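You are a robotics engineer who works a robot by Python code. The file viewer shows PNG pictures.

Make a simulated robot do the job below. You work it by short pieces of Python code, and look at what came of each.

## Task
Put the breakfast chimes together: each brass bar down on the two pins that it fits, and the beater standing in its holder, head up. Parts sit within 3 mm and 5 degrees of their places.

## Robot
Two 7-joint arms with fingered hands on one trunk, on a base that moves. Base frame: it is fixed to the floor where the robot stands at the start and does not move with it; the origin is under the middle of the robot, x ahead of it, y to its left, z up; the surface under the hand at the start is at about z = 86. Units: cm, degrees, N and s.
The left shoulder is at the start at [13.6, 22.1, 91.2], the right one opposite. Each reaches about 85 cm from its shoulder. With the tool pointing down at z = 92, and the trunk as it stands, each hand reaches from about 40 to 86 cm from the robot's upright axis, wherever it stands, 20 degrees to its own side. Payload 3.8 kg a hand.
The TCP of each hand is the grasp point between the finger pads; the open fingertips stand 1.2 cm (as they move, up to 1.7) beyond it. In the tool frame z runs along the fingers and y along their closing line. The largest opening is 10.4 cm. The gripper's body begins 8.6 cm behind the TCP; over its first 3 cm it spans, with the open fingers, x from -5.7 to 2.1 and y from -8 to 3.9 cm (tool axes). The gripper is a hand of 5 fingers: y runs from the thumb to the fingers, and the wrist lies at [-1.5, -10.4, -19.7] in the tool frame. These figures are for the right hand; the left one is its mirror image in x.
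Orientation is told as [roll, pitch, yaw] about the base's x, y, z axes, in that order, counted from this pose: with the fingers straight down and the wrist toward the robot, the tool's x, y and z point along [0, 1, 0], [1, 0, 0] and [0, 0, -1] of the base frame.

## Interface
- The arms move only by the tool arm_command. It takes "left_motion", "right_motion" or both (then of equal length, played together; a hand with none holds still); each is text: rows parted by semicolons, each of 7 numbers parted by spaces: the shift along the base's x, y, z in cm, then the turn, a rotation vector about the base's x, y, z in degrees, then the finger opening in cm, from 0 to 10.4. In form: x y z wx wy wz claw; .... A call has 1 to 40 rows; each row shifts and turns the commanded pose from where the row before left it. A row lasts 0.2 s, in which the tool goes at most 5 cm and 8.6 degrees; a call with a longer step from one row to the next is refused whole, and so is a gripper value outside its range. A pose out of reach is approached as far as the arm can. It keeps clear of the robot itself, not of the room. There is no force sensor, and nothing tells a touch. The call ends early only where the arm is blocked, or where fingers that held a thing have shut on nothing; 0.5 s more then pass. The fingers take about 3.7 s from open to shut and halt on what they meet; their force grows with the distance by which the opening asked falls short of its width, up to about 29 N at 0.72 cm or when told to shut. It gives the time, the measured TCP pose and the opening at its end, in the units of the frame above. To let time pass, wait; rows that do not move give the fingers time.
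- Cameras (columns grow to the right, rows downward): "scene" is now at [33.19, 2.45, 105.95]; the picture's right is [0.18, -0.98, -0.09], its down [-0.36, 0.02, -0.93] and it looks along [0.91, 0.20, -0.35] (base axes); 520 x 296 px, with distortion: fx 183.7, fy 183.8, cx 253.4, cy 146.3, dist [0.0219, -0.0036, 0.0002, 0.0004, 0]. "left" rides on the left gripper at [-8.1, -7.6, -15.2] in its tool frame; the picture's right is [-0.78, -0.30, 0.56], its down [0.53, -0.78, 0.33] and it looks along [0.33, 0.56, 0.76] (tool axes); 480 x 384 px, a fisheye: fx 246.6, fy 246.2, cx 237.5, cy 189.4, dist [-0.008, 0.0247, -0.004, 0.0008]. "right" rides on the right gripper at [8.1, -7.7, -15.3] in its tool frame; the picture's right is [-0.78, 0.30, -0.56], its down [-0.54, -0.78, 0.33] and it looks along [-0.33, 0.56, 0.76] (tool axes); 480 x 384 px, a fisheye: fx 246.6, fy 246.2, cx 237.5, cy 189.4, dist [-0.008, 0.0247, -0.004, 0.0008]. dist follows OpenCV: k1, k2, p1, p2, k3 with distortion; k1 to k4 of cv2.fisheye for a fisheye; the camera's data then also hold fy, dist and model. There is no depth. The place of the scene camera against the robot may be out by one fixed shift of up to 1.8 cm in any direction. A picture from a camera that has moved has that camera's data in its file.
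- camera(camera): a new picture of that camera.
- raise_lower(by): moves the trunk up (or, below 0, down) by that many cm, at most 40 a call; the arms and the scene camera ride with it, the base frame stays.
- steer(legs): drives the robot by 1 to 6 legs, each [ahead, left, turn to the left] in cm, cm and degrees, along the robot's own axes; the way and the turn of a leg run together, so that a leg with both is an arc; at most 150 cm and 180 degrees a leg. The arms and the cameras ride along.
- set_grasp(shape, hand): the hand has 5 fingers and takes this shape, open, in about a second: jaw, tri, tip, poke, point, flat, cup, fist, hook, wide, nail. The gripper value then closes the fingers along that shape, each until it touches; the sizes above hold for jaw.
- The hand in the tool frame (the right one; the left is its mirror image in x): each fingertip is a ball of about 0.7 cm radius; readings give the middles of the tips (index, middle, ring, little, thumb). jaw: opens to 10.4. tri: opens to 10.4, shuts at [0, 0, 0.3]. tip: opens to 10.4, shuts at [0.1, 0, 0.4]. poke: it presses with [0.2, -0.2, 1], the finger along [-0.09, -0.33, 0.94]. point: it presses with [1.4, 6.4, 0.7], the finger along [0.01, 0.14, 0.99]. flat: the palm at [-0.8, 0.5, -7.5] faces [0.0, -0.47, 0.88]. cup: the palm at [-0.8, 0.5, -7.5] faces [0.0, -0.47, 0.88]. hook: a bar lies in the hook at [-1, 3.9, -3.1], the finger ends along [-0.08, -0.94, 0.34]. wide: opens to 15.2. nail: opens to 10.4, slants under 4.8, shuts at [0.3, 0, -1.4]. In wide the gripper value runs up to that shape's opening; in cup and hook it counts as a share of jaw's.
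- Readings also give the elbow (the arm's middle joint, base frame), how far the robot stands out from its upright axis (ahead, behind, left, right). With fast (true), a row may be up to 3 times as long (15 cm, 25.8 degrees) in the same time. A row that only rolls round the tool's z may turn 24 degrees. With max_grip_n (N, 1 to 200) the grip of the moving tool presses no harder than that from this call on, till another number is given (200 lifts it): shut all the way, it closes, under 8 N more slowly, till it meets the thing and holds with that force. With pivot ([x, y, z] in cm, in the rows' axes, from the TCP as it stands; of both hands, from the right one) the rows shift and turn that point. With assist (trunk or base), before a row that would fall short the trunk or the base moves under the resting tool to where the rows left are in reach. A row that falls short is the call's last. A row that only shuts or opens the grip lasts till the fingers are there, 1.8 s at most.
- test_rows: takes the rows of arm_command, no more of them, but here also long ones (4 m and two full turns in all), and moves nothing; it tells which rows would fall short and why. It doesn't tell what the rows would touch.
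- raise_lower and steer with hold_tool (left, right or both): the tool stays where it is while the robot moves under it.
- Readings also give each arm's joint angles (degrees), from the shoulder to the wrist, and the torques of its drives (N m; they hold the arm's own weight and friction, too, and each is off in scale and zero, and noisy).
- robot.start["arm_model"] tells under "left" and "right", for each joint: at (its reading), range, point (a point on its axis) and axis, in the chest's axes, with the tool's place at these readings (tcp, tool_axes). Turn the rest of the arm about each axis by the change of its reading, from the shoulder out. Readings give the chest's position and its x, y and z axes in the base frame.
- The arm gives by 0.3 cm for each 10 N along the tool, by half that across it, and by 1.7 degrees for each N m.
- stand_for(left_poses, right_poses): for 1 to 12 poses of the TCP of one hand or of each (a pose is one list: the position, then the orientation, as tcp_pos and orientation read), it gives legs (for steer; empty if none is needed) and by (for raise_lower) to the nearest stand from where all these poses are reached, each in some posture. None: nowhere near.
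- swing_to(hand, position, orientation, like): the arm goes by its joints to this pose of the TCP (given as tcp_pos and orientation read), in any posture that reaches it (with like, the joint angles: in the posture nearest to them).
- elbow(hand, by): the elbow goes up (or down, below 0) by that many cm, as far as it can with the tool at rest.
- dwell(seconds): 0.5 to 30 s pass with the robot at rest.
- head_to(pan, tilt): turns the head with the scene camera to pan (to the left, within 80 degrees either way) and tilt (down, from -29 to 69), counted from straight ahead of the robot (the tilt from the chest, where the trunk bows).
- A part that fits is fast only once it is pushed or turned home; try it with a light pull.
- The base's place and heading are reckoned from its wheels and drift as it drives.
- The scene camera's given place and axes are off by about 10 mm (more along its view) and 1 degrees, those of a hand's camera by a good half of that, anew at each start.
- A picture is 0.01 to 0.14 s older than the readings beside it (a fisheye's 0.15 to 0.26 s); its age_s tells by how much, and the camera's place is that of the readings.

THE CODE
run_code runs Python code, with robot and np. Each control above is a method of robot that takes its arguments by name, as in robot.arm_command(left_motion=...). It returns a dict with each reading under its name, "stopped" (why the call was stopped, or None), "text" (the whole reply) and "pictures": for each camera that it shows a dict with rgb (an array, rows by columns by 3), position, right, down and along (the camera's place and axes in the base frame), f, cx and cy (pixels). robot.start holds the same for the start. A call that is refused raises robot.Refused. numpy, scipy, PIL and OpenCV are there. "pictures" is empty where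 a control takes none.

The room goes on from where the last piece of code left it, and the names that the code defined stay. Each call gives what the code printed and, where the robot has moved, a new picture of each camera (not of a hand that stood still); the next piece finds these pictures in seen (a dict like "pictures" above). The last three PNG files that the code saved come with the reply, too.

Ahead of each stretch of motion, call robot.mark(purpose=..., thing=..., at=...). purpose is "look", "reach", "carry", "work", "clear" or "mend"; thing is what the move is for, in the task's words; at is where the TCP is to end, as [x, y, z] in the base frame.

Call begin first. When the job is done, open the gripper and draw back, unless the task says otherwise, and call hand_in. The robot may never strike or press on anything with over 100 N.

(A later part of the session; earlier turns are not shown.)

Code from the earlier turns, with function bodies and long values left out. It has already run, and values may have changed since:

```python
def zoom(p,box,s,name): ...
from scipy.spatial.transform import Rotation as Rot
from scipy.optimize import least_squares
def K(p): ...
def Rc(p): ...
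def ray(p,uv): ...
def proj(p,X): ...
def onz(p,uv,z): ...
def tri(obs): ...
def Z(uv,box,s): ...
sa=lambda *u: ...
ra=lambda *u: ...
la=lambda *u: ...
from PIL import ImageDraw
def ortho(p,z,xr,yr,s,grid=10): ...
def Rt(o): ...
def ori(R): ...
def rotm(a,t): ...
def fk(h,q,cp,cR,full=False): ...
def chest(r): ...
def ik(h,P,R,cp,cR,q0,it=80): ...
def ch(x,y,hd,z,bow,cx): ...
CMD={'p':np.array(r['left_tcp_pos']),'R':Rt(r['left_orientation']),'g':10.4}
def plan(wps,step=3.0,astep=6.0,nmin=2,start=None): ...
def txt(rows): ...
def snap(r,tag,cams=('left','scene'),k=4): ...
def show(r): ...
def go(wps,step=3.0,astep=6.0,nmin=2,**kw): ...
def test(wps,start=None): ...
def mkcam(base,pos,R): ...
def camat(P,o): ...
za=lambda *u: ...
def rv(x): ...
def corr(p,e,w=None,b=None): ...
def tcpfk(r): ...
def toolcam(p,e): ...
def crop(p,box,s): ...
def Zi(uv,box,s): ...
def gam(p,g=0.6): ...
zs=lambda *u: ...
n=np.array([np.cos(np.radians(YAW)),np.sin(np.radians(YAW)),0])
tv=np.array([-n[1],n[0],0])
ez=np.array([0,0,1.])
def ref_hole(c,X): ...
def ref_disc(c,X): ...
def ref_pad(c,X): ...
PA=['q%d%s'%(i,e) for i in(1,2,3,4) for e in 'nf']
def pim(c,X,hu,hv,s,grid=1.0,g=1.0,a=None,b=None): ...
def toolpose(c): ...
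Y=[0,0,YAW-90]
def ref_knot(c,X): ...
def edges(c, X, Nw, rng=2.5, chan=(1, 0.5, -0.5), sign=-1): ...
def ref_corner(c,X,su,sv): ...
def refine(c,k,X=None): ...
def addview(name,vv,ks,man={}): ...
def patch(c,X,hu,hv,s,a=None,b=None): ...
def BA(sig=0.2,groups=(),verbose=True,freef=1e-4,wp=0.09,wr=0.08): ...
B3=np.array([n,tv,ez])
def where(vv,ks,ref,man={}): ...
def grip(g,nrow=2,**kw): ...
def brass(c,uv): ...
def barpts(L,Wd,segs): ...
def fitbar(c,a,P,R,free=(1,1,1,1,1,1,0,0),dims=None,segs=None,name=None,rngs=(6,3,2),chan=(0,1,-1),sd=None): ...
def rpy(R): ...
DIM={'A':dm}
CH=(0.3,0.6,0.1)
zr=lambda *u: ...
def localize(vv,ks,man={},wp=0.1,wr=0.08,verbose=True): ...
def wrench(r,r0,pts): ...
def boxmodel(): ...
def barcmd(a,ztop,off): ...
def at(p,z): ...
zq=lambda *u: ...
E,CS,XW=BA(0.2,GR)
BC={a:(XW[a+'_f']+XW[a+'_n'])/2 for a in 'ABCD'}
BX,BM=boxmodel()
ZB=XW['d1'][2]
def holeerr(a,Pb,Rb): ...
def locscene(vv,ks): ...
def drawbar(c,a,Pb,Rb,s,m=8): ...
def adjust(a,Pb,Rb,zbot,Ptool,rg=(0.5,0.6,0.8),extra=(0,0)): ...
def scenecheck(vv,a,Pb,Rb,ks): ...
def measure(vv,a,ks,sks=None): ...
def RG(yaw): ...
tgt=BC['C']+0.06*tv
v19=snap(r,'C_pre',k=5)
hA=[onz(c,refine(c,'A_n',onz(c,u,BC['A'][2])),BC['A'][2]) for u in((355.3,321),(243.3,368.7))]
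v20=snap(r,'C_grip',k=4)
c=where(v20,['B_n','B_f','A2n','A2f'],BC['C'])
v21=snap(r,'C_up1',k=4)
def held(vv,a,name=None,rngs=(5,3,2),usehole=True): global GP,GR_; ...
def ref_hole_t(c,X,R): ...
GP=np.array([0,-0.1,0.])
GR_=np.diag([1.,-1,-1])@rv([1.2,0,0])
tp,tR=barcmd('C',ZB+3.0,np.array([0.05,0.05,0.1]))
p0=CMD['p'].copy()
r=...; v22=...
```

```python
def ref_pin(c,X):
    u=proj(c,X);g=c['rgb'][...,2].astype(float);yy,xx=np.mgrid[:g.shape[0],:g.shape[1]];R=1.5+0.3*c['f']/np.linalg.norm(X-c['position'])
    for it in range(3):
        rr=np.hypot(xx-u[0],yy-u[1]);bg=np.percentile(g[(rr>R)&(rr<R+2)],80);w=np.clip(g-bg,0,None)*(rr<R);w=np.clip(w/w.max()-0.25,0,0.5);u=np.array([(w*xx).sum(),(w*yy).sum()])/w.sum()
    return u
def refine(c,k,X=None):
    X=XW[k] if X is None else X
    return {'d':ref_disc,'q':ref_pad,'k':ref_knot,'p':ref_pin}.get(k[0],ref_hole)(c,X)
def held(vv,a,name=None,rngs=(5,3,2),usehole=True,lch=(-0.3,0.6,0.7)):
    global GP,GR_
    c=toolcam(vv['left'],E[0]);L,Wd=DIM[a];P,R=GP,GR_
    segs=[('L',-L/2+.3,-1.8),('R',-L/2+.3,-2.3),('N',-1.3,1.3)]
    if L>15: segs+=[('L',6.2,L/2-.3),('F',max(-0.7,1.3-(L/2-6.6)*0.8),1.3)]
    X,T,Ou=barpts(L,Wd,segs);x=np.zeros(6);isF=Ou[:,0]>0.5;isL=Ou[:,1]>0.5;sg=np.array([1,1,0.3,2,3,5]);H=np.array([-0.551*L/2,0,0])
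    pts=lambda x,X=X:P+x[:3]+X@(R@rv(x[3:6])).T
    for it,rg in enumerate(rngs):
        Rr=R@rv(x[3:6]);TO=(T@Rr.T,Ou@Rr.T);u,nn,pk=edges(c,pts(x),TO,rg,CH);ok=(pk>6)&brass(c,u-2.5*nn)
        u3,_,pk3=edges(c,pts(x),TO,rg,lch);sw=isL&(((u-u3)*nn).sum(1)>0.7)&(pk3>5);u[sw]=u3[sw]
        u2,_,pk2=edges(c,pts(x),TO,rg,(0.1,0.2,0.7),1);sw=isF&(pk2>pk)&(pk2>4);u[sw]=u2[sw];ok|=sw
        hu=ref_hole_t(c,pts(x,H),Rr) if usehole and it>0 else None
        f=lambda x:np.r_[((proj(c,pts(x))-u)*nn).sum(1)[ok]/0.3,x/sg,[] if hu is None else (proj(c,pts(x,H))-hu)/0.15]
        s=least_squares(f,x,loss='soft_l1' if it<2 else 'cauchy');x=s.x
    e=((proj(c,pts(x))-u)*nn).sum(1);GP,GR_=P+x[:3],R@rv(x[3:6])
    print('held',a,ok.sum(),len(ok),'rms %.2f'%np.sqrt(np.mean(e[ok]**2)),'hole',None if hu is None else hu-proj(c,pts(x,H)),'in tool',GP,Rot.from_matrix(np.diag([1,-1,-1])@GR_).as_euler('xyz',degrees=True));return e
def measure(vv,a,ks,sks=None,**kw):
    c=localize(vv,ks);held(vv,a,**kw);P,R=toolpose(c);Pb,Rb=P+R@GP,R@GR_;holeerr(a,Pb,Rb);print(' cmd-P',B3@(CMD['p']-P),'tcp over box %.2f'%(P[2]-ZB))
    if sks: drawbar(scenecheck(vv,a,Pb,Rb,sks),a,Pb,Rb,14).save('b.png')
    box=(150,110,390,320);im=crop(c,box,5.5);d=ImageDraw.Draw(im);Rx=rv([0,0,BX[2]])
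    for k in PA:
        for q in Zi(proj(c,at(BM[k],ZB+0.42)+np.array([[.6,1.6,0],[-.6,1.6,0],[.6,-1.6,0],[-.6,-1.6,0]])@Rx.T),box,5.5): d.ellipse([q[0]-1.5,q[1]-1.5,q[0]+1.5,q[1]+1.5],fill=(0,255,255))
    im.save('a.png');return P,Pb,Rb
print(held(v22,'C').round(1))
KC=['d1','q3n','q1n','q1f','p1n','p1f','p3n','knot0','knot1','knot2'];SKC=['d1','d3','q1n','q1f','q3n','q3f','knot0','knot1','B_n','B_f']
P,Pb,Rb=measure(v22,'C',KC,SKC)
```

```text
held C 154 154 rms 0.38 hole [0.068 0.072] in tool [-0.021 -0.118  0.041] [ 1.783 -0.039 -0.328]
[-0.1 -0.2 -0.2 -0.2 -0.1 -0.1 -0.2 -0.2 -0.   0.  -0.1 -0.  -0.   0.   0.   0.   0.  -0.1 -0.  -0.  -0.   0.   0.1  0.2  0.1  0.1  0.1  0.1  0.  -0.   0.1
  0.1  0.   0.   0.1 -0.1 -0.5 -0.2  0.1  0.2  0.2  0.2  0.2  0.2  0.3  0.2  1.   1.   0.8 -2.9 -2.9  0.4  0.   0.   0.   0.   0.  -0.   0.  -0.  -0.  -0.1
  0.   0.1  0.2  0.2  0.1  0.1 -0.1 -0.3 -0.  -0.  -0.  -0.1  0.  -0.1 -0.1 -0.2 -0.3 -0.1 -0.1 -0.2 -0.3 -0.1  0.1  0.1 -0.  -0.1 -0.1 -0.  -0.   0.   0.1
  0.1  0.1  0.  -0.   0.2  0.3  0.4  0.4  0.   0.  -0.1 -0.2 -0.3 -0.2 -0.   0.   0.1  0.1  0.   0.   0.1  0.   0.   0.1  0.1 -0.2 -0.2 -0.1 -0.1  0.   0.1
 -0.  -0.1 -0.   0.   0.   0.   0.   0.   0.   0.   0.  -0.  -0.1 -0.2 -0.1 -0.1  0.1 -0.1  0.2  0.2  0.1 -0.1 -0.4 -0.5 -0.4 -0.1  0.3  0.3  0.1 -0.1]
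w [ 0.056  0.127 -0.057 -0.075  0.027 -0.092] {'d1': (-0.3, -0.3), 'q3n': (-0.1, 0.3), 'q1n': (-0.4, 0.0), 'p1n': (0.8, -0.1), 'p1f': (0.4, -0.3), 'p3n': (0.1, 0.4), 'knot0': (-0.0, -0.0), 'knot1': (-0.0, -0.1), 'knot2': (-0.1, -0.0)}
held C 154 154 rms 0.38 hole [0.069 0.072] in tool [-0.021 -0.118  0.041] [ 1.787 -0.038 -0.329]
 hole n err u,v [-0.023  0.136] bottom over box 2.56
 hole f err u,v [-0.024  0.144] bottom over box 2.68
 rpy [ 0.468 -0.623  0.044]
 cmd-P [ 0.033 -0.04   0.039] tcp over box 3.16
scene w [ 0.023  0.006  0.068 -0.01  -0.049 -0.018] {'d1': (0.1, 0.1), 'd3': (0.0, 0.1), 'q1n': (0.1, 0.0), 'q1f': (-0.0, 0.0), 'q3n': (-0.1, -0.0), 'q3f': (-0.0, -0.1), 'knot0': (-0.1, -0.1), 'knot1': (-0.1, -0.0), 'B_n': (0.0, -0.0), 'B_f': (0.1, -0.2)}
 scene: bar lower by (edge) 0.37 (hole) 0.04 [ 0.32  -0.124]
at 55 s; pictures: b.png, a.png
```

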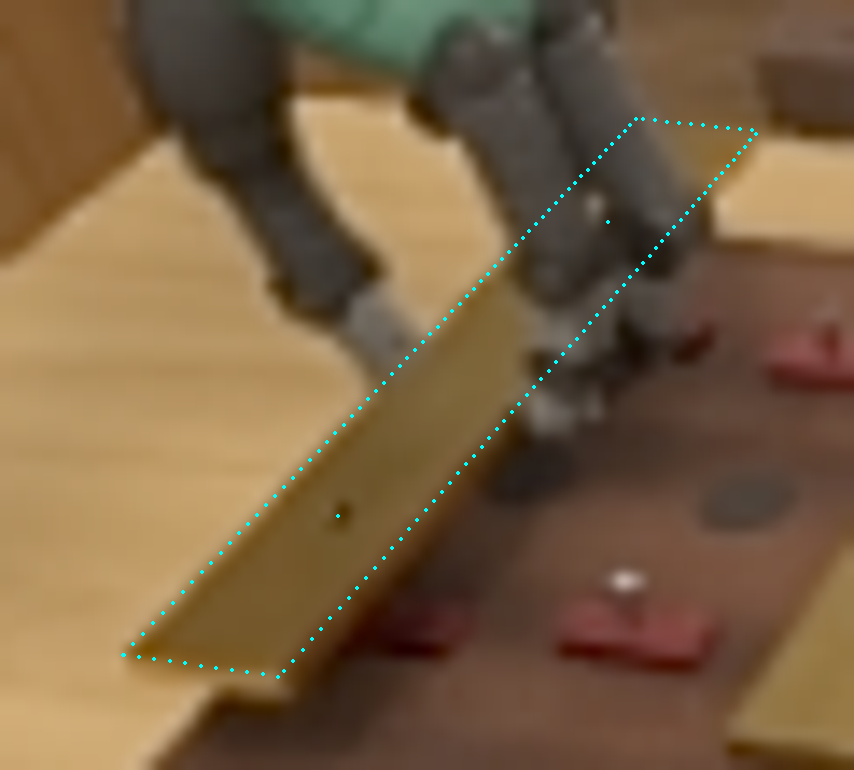

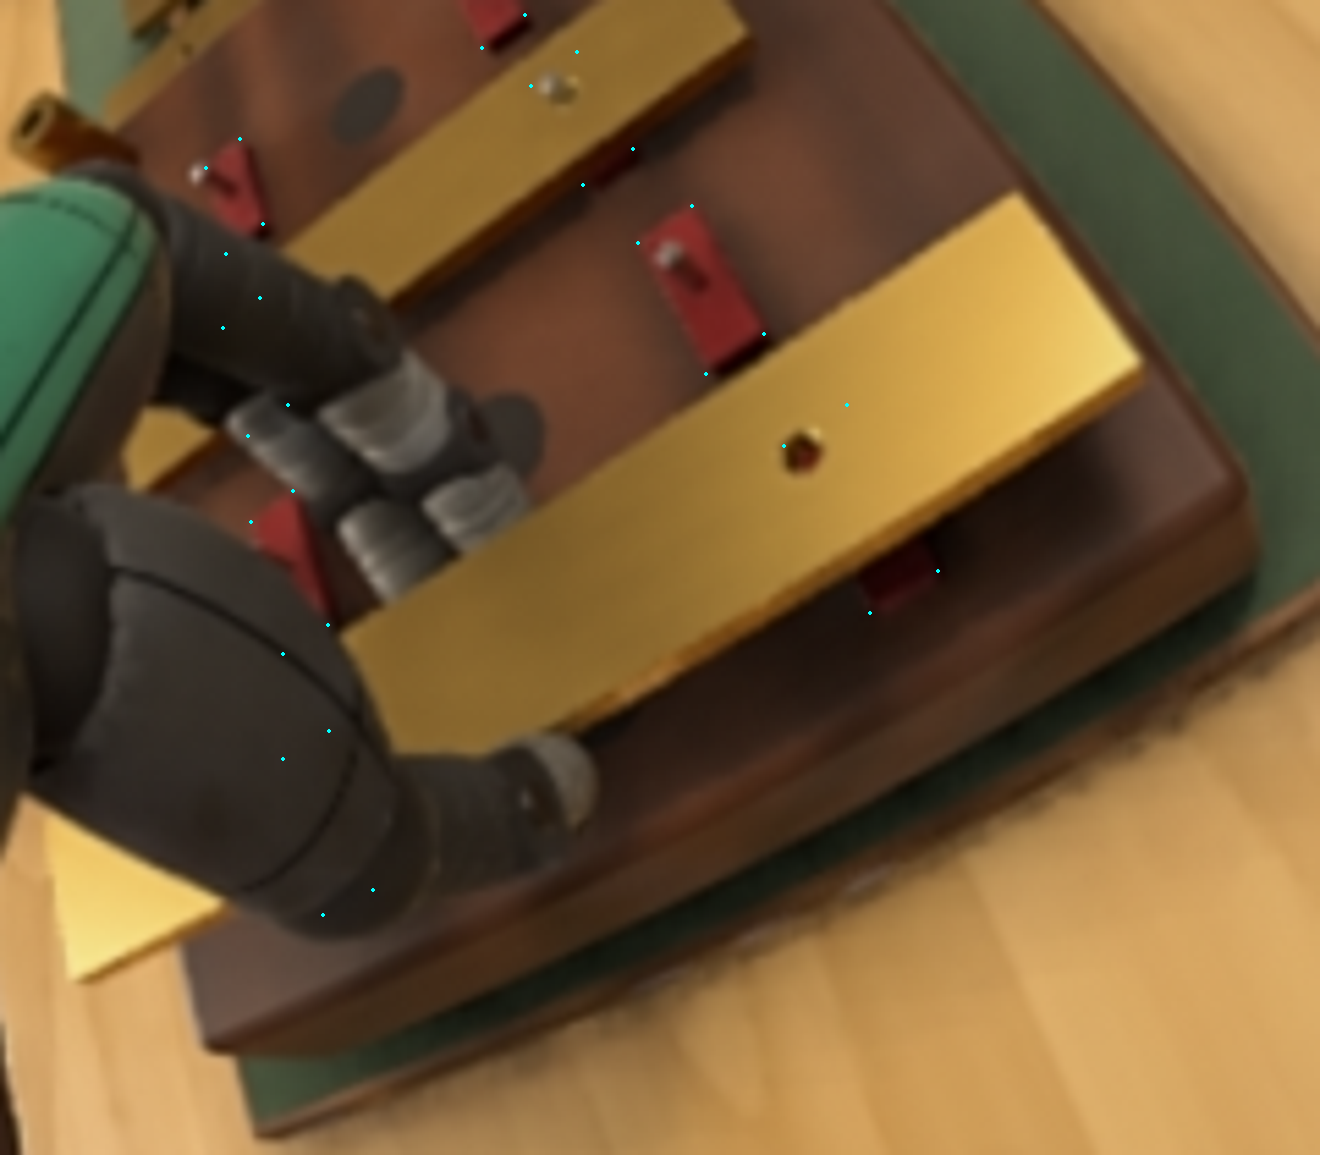

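```python
tp,tR=adjust('C',Pb,Rb,2.1,P,rg=(0.4,0.6,0.7),extra=(0,0.02))
r=go([(tp,tR,0)],step=0.4);v23=snap(r,'C_over2',k=6)
P,Pb,Rb=measure(v23,'C',KC,SKC)
```

```text
adjust [ 0.027 -0.118 -0.515] [-0.187  0.374 -0.031]
t 55.6 stop None tcp [87.44, 35.68, 94.27] [-0.1, -1.4, -111.9] cmd [87.439 35.714 94.3  ] [   0.046   -1.275 -111.762] grip 2.5
 q [88.3, 48.8, -59.2, 54.1, 109.4, -99.1, -81.8] elbow [61.9, 55.38, 107.9] chest [23.29, 24.99, 111.69]
 tips [[-0.79, 1.89, 0.51], [0.76, 1.92, 0.4], [2.47, -0.33, -6.6], [3.65, -0.53, -7.01], [0.01, -2.28, 0.3]]
 tq [17.29, 2.84, 6.2, 2.85, 1.07, 0.08, 0.11]
w [-0.106 -0.004  0.174 -0.143 -0.037  0.003] {'d1': (-0.5, -0.2), 'q3n': (-0.2, 0.3), 'q1n': (-0.4, -0.0), 'p1n': (0.6, -0.3), 'p1f': (0.1, -0.0), 'p3n': (0.8, -0.0), 'knot0': (-0.0, 0.0), 'knot1': (-0.0, 0.0), 'knot2': (-0.1, 0.1)}
held C 154 154 rms 0.14 hole [0.149 0.13 ] in tool [-0.021 -0.114  0.055] [ 1.625 -0.551 -0.289]
 hole n err u,v [ 0.01  -0.018] bottom over box 2.20
 hole f err u,v [0.009 0.002] bottom over box 2.32
 rpy [ 0.11  -0.656  0.103]
 cmd-P [ 0.028 -0.018 -0.136] tcp over box 2.82
scene w [ 0.021  0.013  0.058 -0.011 -0.051 -0.024] {'d1': (0.1, 0.0), 'd3': (0.2, 0.1), 'q1n': (0.0, 0.0), 'q1f': (-0.1, -0.0), 'q3n': (-0.0, 0.0), 'q3f': (-0.1, -0.1), 'knot0': (-0.1, -0.0), 'knot1': (-0.1, -0.0), 'B_n': (0.0, 0.0), 'B_f': (0.1, -0.2)}
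 scene: bar lower by (edge) -0.27 (hole) 0.13 [0.422 0.339]
at 56 s; pictures: scene, left, b.png, a.png
```

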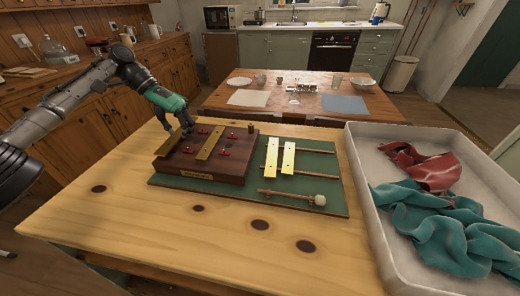

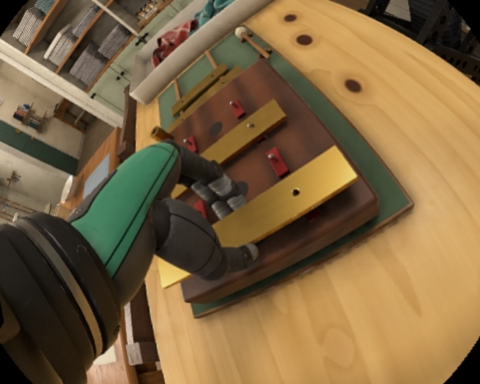

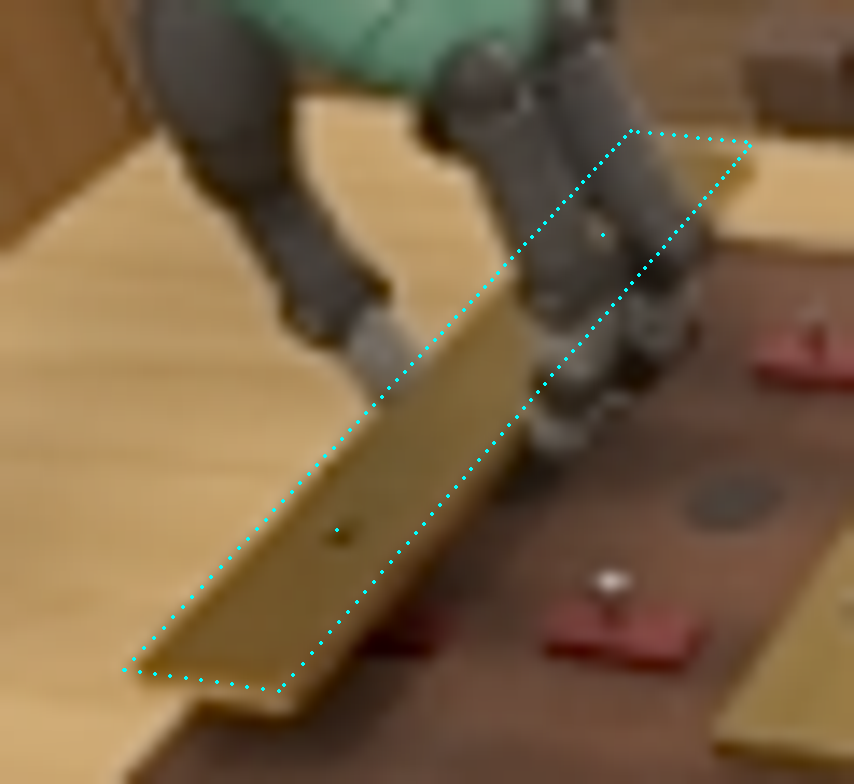

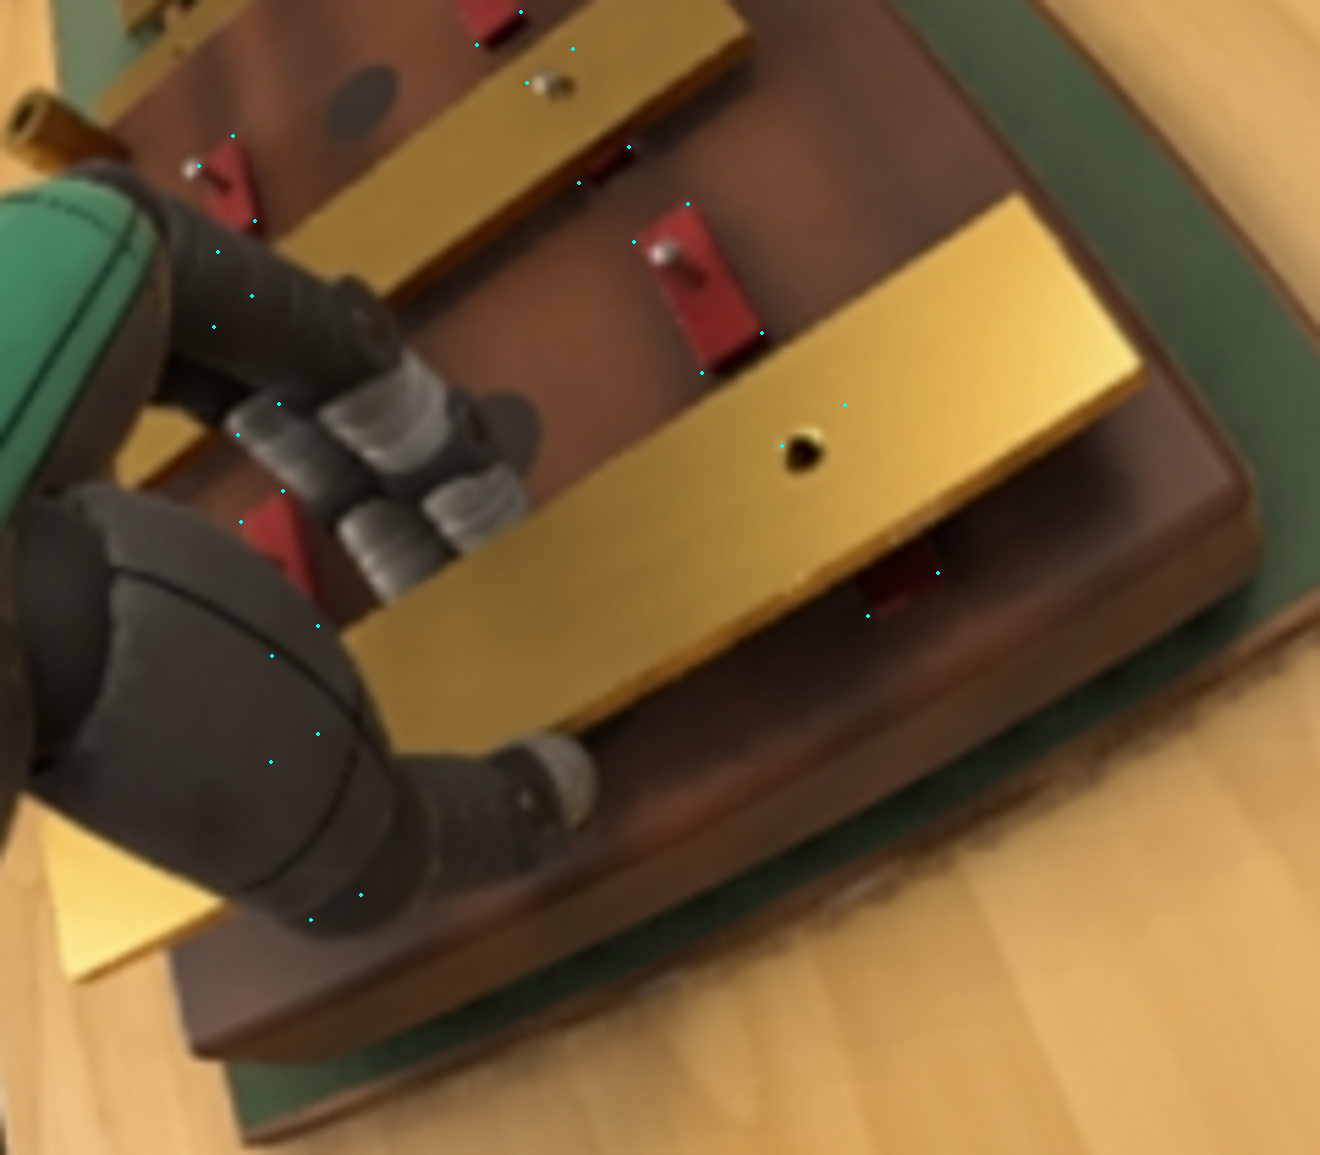

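```python
tp,tR=adjust('C',Pb,Rb,1.25,P,rg=(0.0,0.5,0.0),extra=(-0.02,0.03))
r=go([(tp,tR,0)],step=0.35);v24=snap(r,'C_eng',k=4)
P,Pb,Rb=measure(v24,'C',KC,SKC,usehole=False)
```

```text
adjust [-0.026  0.038 -1.01 ] [-0.     0.328 -0.   ]
t 56.7 stop None tcp [87.36, 35.7, 93.2] [0.0, -1.4, -111.9] cmd [87.429 35.759 93.29 ] [  -0.282   -1.271 -111.755] grip 2.5
 q [88.1, 49.2, -61.5, 54.1, 110.8, -97.5, -82.9] elbow [62.18, 55.2, 108.05] chest [23.28, 25.01, 111.7]
 tips [[-0.79, 1.89, 0.51], [0.76, 1.92, 0.4], [2.47, -0.33, -6.6], [3.65, -0.53, -7.01], [0.01, -2.28, 0.3]]
 tq [17.7, 1.92, 6.21, 2.27, 1.07, -0.02, 0.09]
w [-0.107 -0.004  0.102 -0.131  0.04  -0.058] {'d1': (-0.3, -0.3), 'q3n': (-0.3, 0.3), 'q1n': (-0.6, -0.1), 'p1n': (0.5, -0.2), 'p1f': (0.4, -0.1), 'p3n': (0.4, 0.2), 'knot0': (-0.0, -0.1), 'knot1': (-0.0, -0.0), 'knot2': (-0.0, 0.1)}
held C 154 154 rms 0.10 hole None in tool [-0.016 -0.121  0.046] [ 1.551 -0.24  -0.312]
 hole n err u,v [-0.01  -0.062] bottom over box 1.03
 hole f err u,v [-0.01  -0.059] bottom over box 1.10
 rpy [ 0.034 -0.354  0.011]
 cmd-P [0.023 0.079 0.054] tcp over box 1.62
scene w [ 0.056  0.022  0.028 -0.024 -0.041 -0.034] {'d1': (0.0, 0.1), 'd3': (0.1, 0.1), 'q1n': (-0.0, 0.0), 'q1f': (-0.0, -0.0), 'q3n': (0.1, 0.1), 'q3f': (0.0, -0.1), 'knot0': (-0.2, -0.0), 'knot1': (-0.1, -0.0), 'B_n': (0.0, -0.0), 'B_f': (0.1, -0.2)}
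 scene: bar lower by (edge) 0.40 (hole) -0.48 [-1.142 -1.774]
at 57 s; pictures: scene, left, b.png, a.png
```

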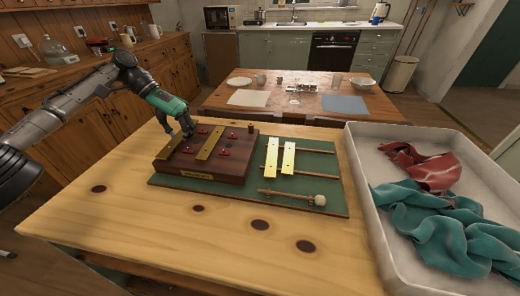

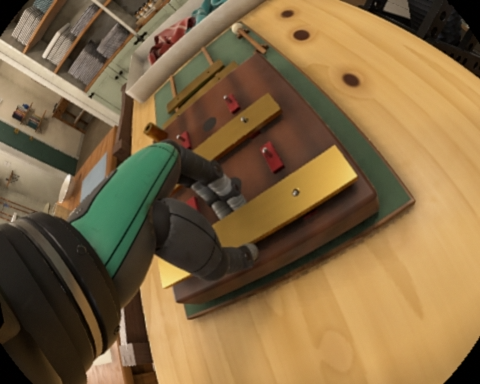

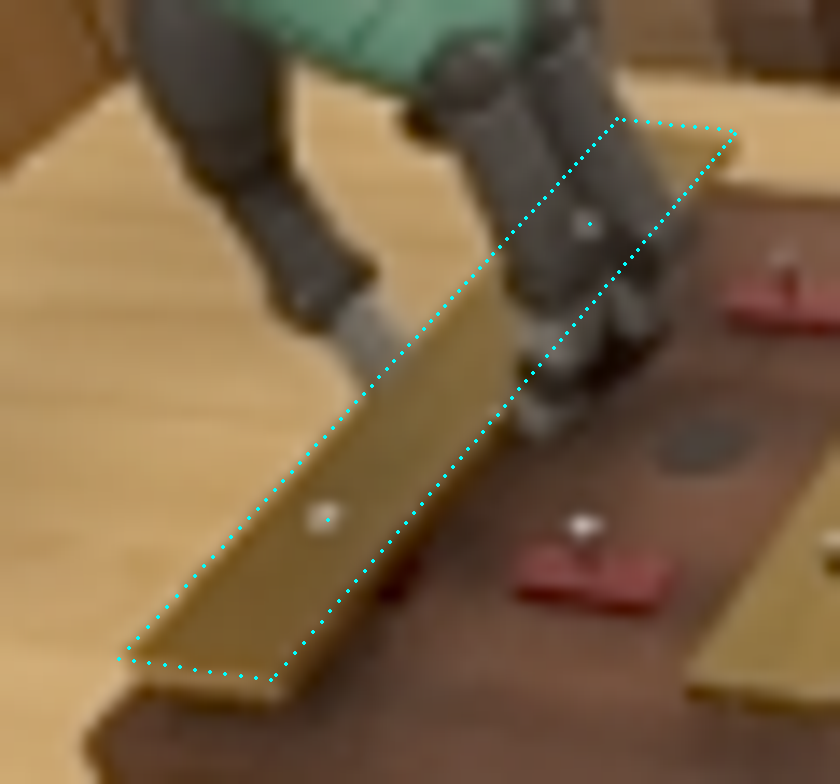

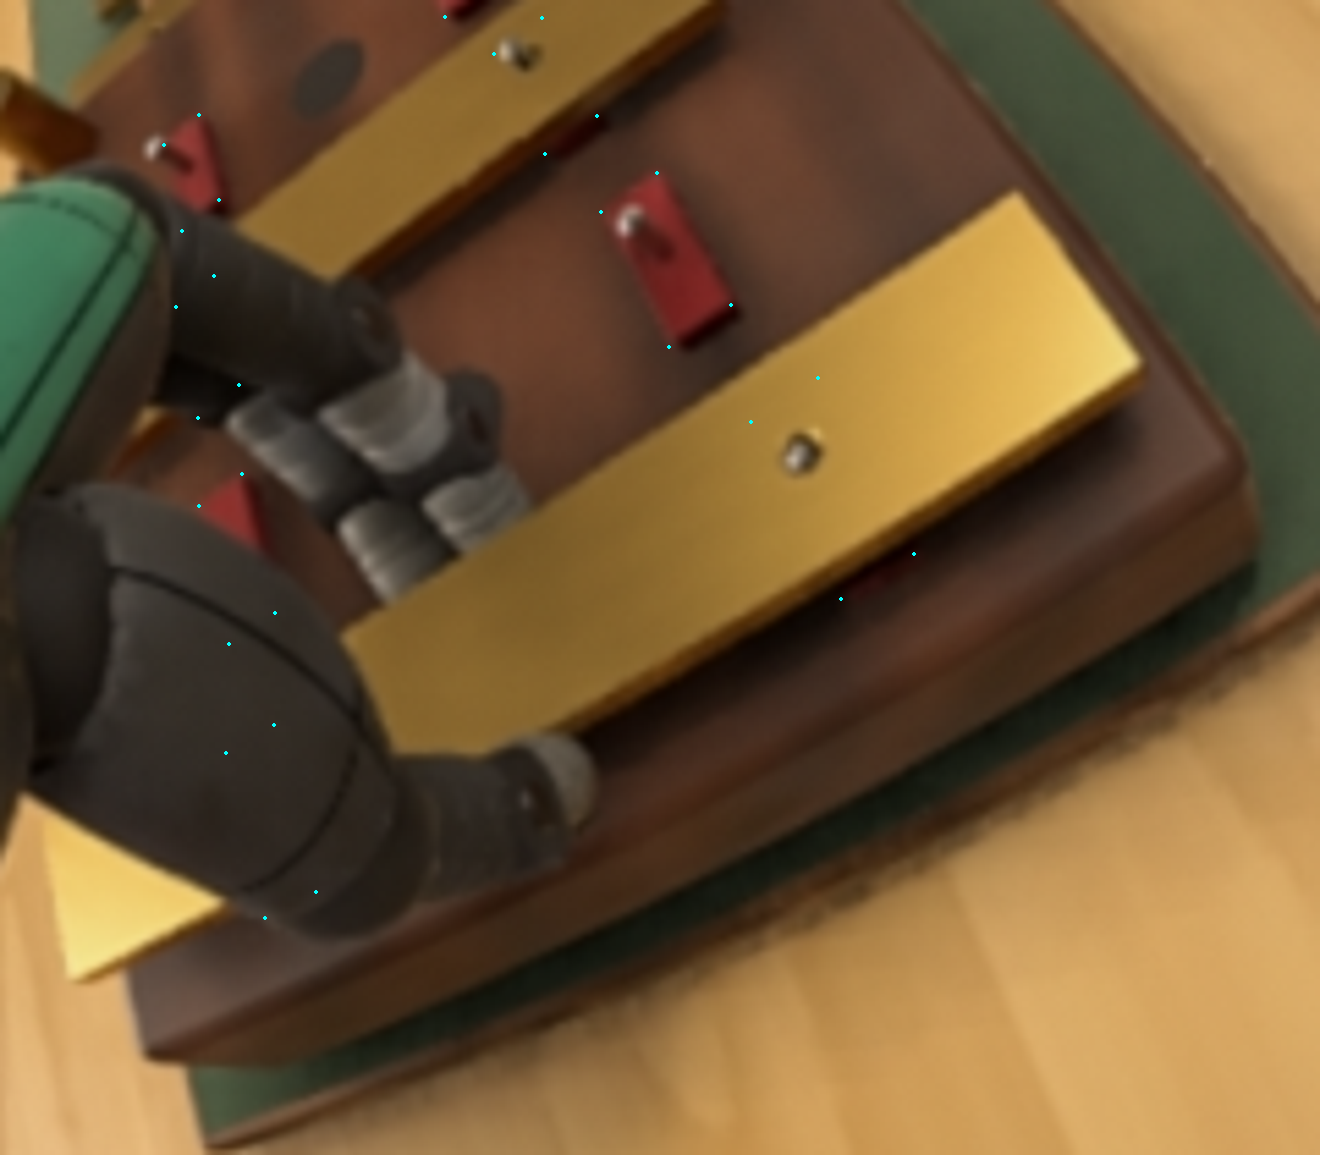

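```python
r=go([(CMD['p']-0.33*ez,CMD['R'],0)],step=0.3)
robot.mark(purpose="clear",thing="longest brass bar",at=list(CMD['p']+2.5*ez))
r=grip(3.8,1)
robot.mark(purpose="reach",thing="shortest brass bar",at=list(BC['B']))
tgt=BC['B']-0.05*tv;p0=CMD['p'].copy();tR=RG(0.2)
r=go([(p0+2.0*ez,CMD['R'],3.8),(at(p0+0.15*(tgt-p0),96),tR,3.8),(at(p0+0.75*(tgt-p0),96),tR,3.5),(at(p0+0.95*(tgt-p0),93.3),tR,3.5),(tgt+1.9*ez,tR,3.5)],step=3.0);v25=snap(r,'B_pre',k=5)
c=where(v25,['B_n','A2n','A2f','knot1','knot2'],BC['B'])
zoom(v25['left'],(160,100,400,320),5,'a.png');zoom(v25['scene'],(130,90,320,200),7,'b.png')
```

```text
t 57.4 stop None tcp [87.43, 35.63, 92.81] [0.0, -1.4, -111.9] cmd [87.429 35.759 92.96 ] [  -0.282   -1.271 -111.755] grip 2.38
 q [87.7, 49.5, -61.4, 54.6, 110.8, -97.1, -82.9] elbow [61.53, 55.59, 107.55] chest [23.28, 25.01, 111.7]
 tips [[-0.93, 1.95, 0.43], [0.71, 1.83, 0.54], [2.47, -0.33, -6.6], [3.65, -0.53, -7.01], [0.01, -2.28, 0.3]]
 tq [16.7, 2.64, 6.19, 2.65, 1.09, 0.0, 0.1]
t 58.9 stop None tcp [87.38, 35.74, 92.87] [0.0, -1.3, -111.9] cmd [87.429 35.759 92.96 ] [  -0.282   -1.271 -111.755] grip 3.85
 q [87.8, 49.3, -61.4, 54.2, 110.7, -97.2, -83.0] elbow [61.93, 55.33, 107.54] chest [23.24, 25.0, 111.7]
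 tips [[-0.81, 2.62, 0.44], [0.82, 2.6, 0.35], [2.57, -0.75, -5.59], [3.55, -0.8, -6.31], [-0.02, -2.67, 0.31]]
 tq [15.44, 2.17, 5.27, 2.18, 0.8, -0.02, 0.08]
t 62.5 stop None tcp [76.47, 4.11, 90.23] [-0.1, -1.2, -112.4] cmd [76.606  4.131 90.42 ] [   0.    -1.2 -112.3] grip 3.65
 q [87.8, 20.0, -68.7, 62.7, 101.6, -75.2, -53.3] elbow [63.38, 40.41, 105.41] chest [23.25, 24.98, 111.68]
 tips [[-0.81, 2.56, 0.33], [0.84, 2.44, 0.4], [2.47, -0.62, -5.53], [3.55, -0.8, -6.31], [0.01, -2.59, 0.3]]
 tq [17.59, 0.49, 5.91, 2.63, 0.57, 0.43, 0.12]
w [ 0.082  0.031  0.254 -0.001  0.038 -0.006] {'B_n': (-0.0, 0.1), 'A2n': (-0.0, -0.0), 'A2f': (0.0, -0.0), 'knot2': (0.1, -0.1)}
tool [76.594  4.091 90.451] [  -0.024   -1.325 -112.347] [ 0.005 -0.092  1.931] cmd-P [-0.005  0.042 -0.031]
[[-0.798 -2.661  1.661]
 [ 0.852 -2.538  1.587]
 [ 2.476  0.663  7.444]
 [ 3.555  0.863  8.219]
 [ 0.008  2.491  1.571]]
at 63 s; pictures: scene, left, a.png, b.png
```

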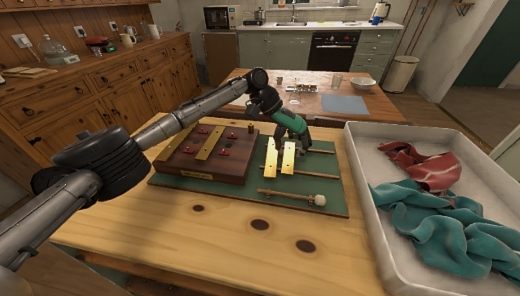

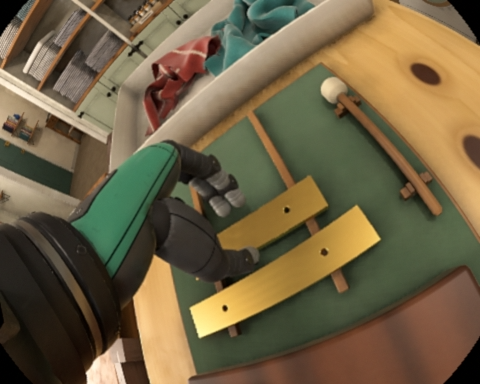

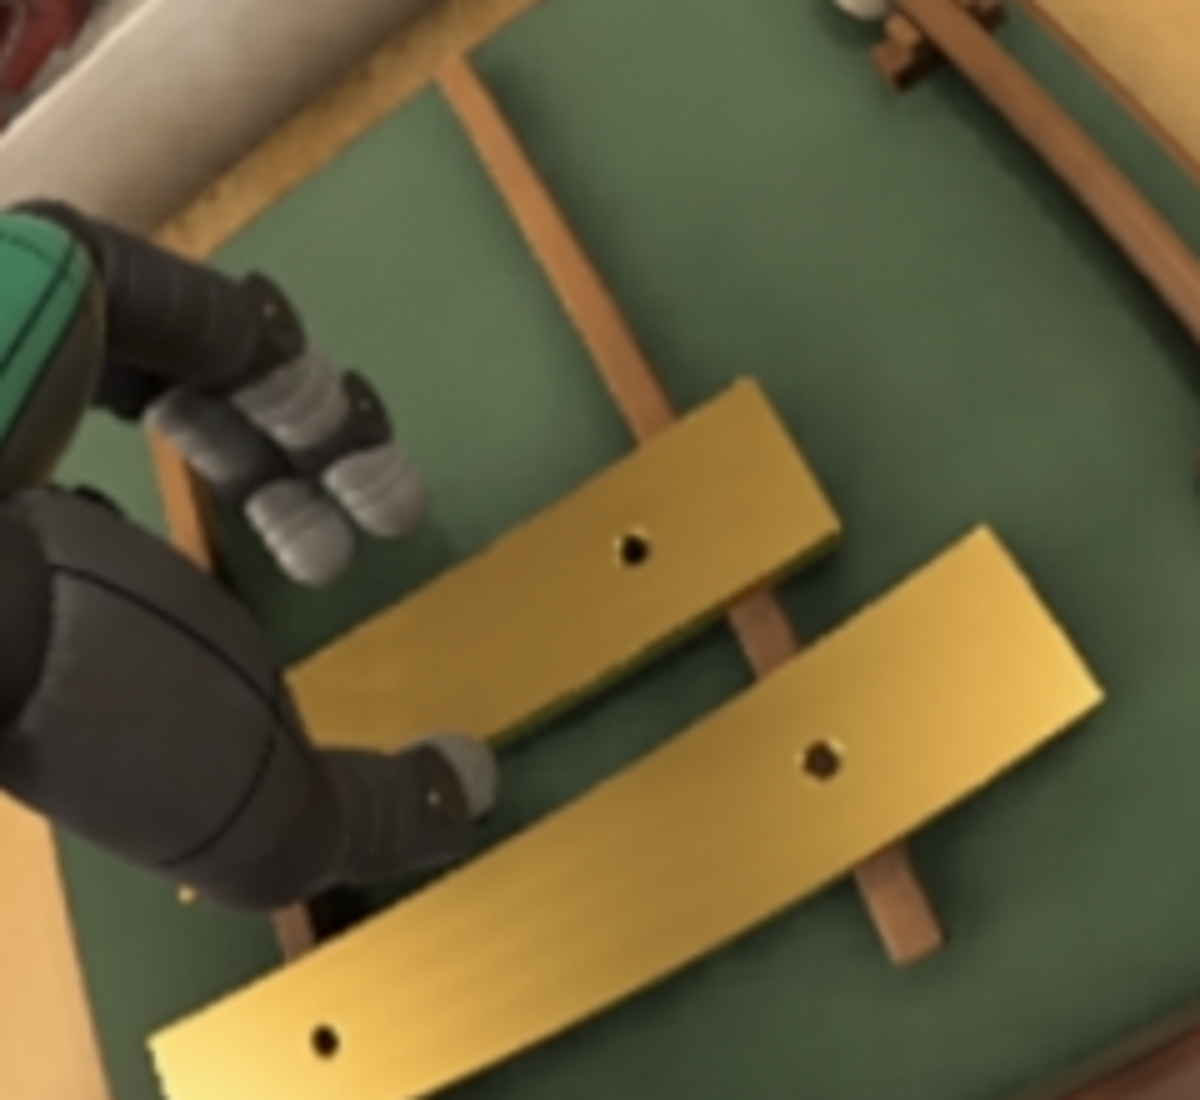

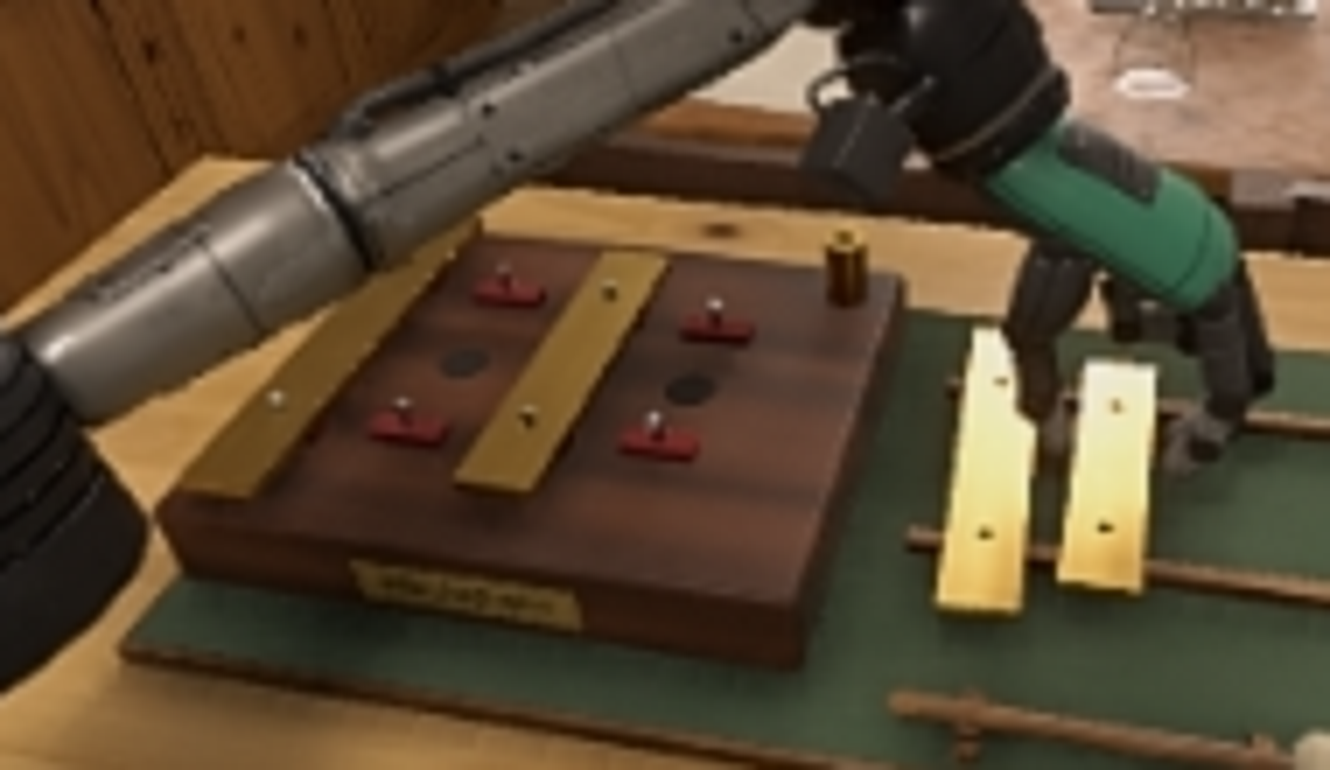

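```python
zt=BC['B'][2];p0=CMD['p'].copy()
r=go([(at(p0-0.08*tv,zt+0.45),tR,3.5),(at(p0-0.6*tv,zt-0.2),tR,3.5)],step=0.55)
r=grip(0,3,max_grip_n=8);v26=snap(r,'B_grip',k=4)
c=where(v26,['A2n','A2f','knot1','knot2'],BC['B'])
P,R=toolpose(c)
Pb,Rb,_=fitbar(c,'B',at(P+0.1*tv,zt),B3.T,(1,1,0,0,0,1,0,0),dims=DIM['B'],segs=[('L',-6.7,-1.8),('R',-6.7,-2.3),('N',-1.3,1.3)],chan=CH,rngs=(8,4,2));print(B3@(Pb-BC['B']),rpy(Rb))
GP,GR_=R.T@(Pb-P),R.T@Rb;GB0=(GP.copy(),GR_.copy());print(GP);held(v26,'B')
robot.mark(purpose="carry",thing="shortest brass bar to its pins",at=list(at(BM['d1'],92.9)))
if GB0[0][2]<0.08:
    r=go([(CMD['p']+1.0*ez,CMD['R'],0)],step=0.5);v27=snap(r,'B_up1',k=4);held(v27,'B','a.png')
```

```text
t 64.2 stop None tcp [76.23, 3.46, 88.52] [0.0, -1.1, -112.4] cmd [76.376  3.577 88.32 ] [   0.    -1.2 -112.3] grip 3.89
 q [86.2, 19.0, -69.1, 61.9, 100.5, -73.8, -54.1] elbow [63.22, 40.03, 105.03] chest [23.21, 25.04, 111.69]
 tips [[-0.81, 2.56, 0.33], [0.84, 2.44, 0.4], [2.47, -0.62, -5.53], [3.55, -0.8, -6.31], [-0.02, -2.96, 0.38]]
 tq [15.68, -1.4, 4.35, 2.97, 0.65, 0.45, 0.09]
t 66.1 stop None tcp [76.14, 3.56, 88.43] [0.0, -1.1, -112.4] cmd [76.376  3.577 88.32 ] [   0.    -1.2 -112.3] grip 2.5
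 q [86.2, 19.0, -69.1, 61.9, 100.5, -73.7, -54.1] elbow [63.22, 40.03, 105.03] chest [23.2, 25.02, 111.69]
 tips [[-0.76, 1.57, 0.42], [0.92, 1.46, 0.4], [2.51, -0.71, -6.23], [3.55, -0.83, -6.82], [0.04, -2.81, 0.34]]
 tq [15.33, -0.28, 4.69, 2.31, 0.47, 0.38, 0.02]
w [ 0.005 -0.046 -0.041 -0.006 -0.008 -0.01 ] {'A2n': (0.0, 0.0), 'A2f': (-0.0, -0.0), 'knot2': (-0.0, 0.0)}
tool [76.246  3.451 88.435] [   0.073   -1.151 -112.418] [-0.071 -0.816 -0.085] cmd-P [ 0.071  0.166 -0.115]
[[-0.829 -2.395 -0.474]
 [ 0.851 -2.283 -0.454]
 [ 2.43   0.022  6.133]
 [ 3.469  0.156  6.722]
 [-0.035  1.986 -0.481]]
bar B n 78 78 rms 0.20 dims 14.135 3.208 sd [0.007 0.012 0.    0.    0.    0.15 ]
[ 0.034 -0.248 -0.   ] [ 0.    -0.     0.451]
[ 0.106 -0.567 -0.096]
held B 79 79 rms 0.14 hole [0.031 0.132] in tool [ 0.107 -0.531  0.002] [1.76  0.807 0.134]
t 67.2 stop None tcp [76.32, 3.58, 89.31] [0.0, -1.2, -112.4] cmd [76.376  3.577 89.32 ] [   0.    -1.2 -112.3] grip 2.42
 q [86.7, 19.1, -68.6, 62.0, 100.7, -74.4, -53.7] elbow [63.41, 40.26, 104.99] chest [23.26, 24.98, 111.68]
 tips [[-0.76, 1.57, 0.42], [0.92, 1.46, 0.4], [2.5, -0.41, -6.5], [3.67, -0.6, -7.11], [0.01, -2.68, 0.24]]
 tq [19.11, 0.11, 6.96, 3.15, 0.91, 0.35, 0.11]
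held B 79 79 rms 0.13 hole [0.061 0.305] in tool [ 0.118 -0.443  0.151] [ 0.975 -1.732  0.573]
at 67 s; pictures: scene, left
```

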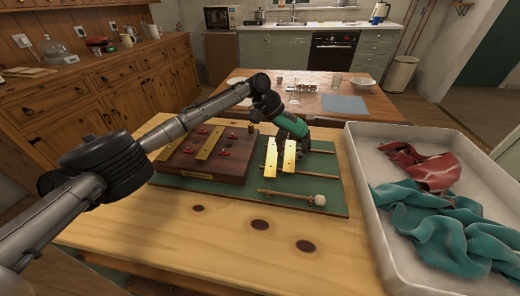

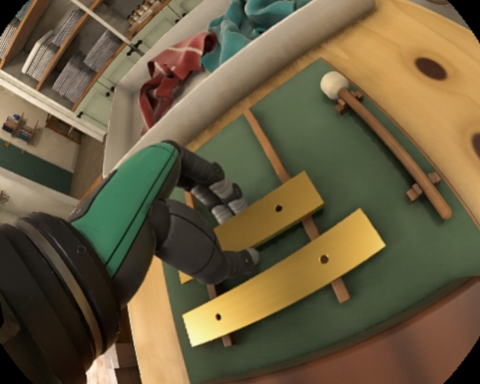

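```python
def held(vv,a,name=None,rngs=(5,3,2),usehole=True,lch=(-0.3,0.6,0.7),far=None):
    global GP,GR_
    c=toolcam(vv['left'],E[0]);L,Wd=DIM[a];P,R=GP,GR_
    segs=[('L',-L/2+.3,-1.8),('R',-L/2+.3,-2.3),('N',-1.3,1.3)]
    if L>15: segs+=[('L',6.2,L/2-.3),('F',max(-0.7,1.3-(L/2-6.6)*0.8),1.3)]
    else: segs+=far if far is not None else [('L',5.9,L/2-.25),('F',0.7,1.35)]
    X,T,Ou=barpts(L,Wd,segs);x=np.zeros(6);isF=Ou[:,0]>0.5;isL=Ou[:,1]>0.5;sg=np.array([1,1,0.3,2,3,5]);H=np.array([-0.551*L/2,0,0])
    pts=lambda x,X=X:P+x[:3]+X@(R@rv(x[3:6])).T
    for it,rg in enumerate(rngs):
        Rr=R@rv(x[3:6]);TO=(T@Rr.T,Ou@Rr.T);u,nn,pk=edges(c,pts(x),TO,rg,CH);ok=(pk>6)&brass(c,u-2*nn)
        u3,_,pk3=edges(c,pts(x),TO,rg,lch);sw=isL&(((u-u3)*nn).sum(1)>0.7)&(pk3>5)&brass(c,u3-1.5*nn);u[sw]=u3[sw]
        u2,_,pk2=edges(c,pts(x),TO,rg,(0.1,0.2,0.7),1);sw=isF&(pk2>pk)&(pk2>4)&(L>15);u[sw]=u2[sw];ok|=sw
        hu=ref_hole_t(c,pts(x,H),Rr) if usehole and it>0 else None
        f=lambda x:np.r_[((proj(c,pts(x))-u)*nn).sum(1)[ok]/0.3,x/sg,[] if hu is None else (proj(c,pts(x,H))-hu)/0.15]
        s=least_squares(f,x,loss='soft_l1' if it<2 else 'cauchy');x=s.x
    e=((proj(c,pts(x))-u)*nn).sum(1);GP,GR_=P+x[:3],R@rv(x[3:6])
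    print('held',a,ok.sum(),len(ok),'rms %.2f'%np.sqrt(np.mean(e[ok]**2)),'hole',None if hu is None else hu-proj(c,pts(x,H)),'in tool',GP,Rot.from_matrix(np.diag([1,-1,-1])@GR_).as_euler('xyz',degrees=True))
    if name: drawbar(c,a,GP,GR_,6,20).save(name)
    return e
GP,GR_=GB0;held(v26,'B','a.png');held(v27,'B','b.png')
c=where(v27,['A2n','A2f','knot1','knot2'],BC['B'])
```

```text
held B 89 89 rms 0.13 hole [0.092 0.082] in tool [ 0.107 -0.561 -0.049] [1.889 0.422 0.389]
held B 89 89 rms 0.13 hole [0.167 0.218] in tool [ 0.114 -0.488  0.087] [ 1.311 -1.898  0.825]
w [-0.125 -0.071 -0.022 -0.006  0.005 -0.026] {'A2n': (-0.0, -0.1), 'A2f': (0.0, 0.0), 'knot2': (0.0, 0.0)}
tool [76.299  3.391 89.19 ] [   0.051   -1.285 -112.354] [-0.    -0.852  0.67 ] cmd-P [0.    0.202 0.13 ]
[[-0.756 -2.433  0.285]
 [ 0.924 -2.318  0.304]
 [ 2.493 -0.29   7.162]
 [ 3.662 -0.083  7.768]
 [ 0.003  1.822  0.37 ]]
at 67 s; pictures: a.png, b.png
```

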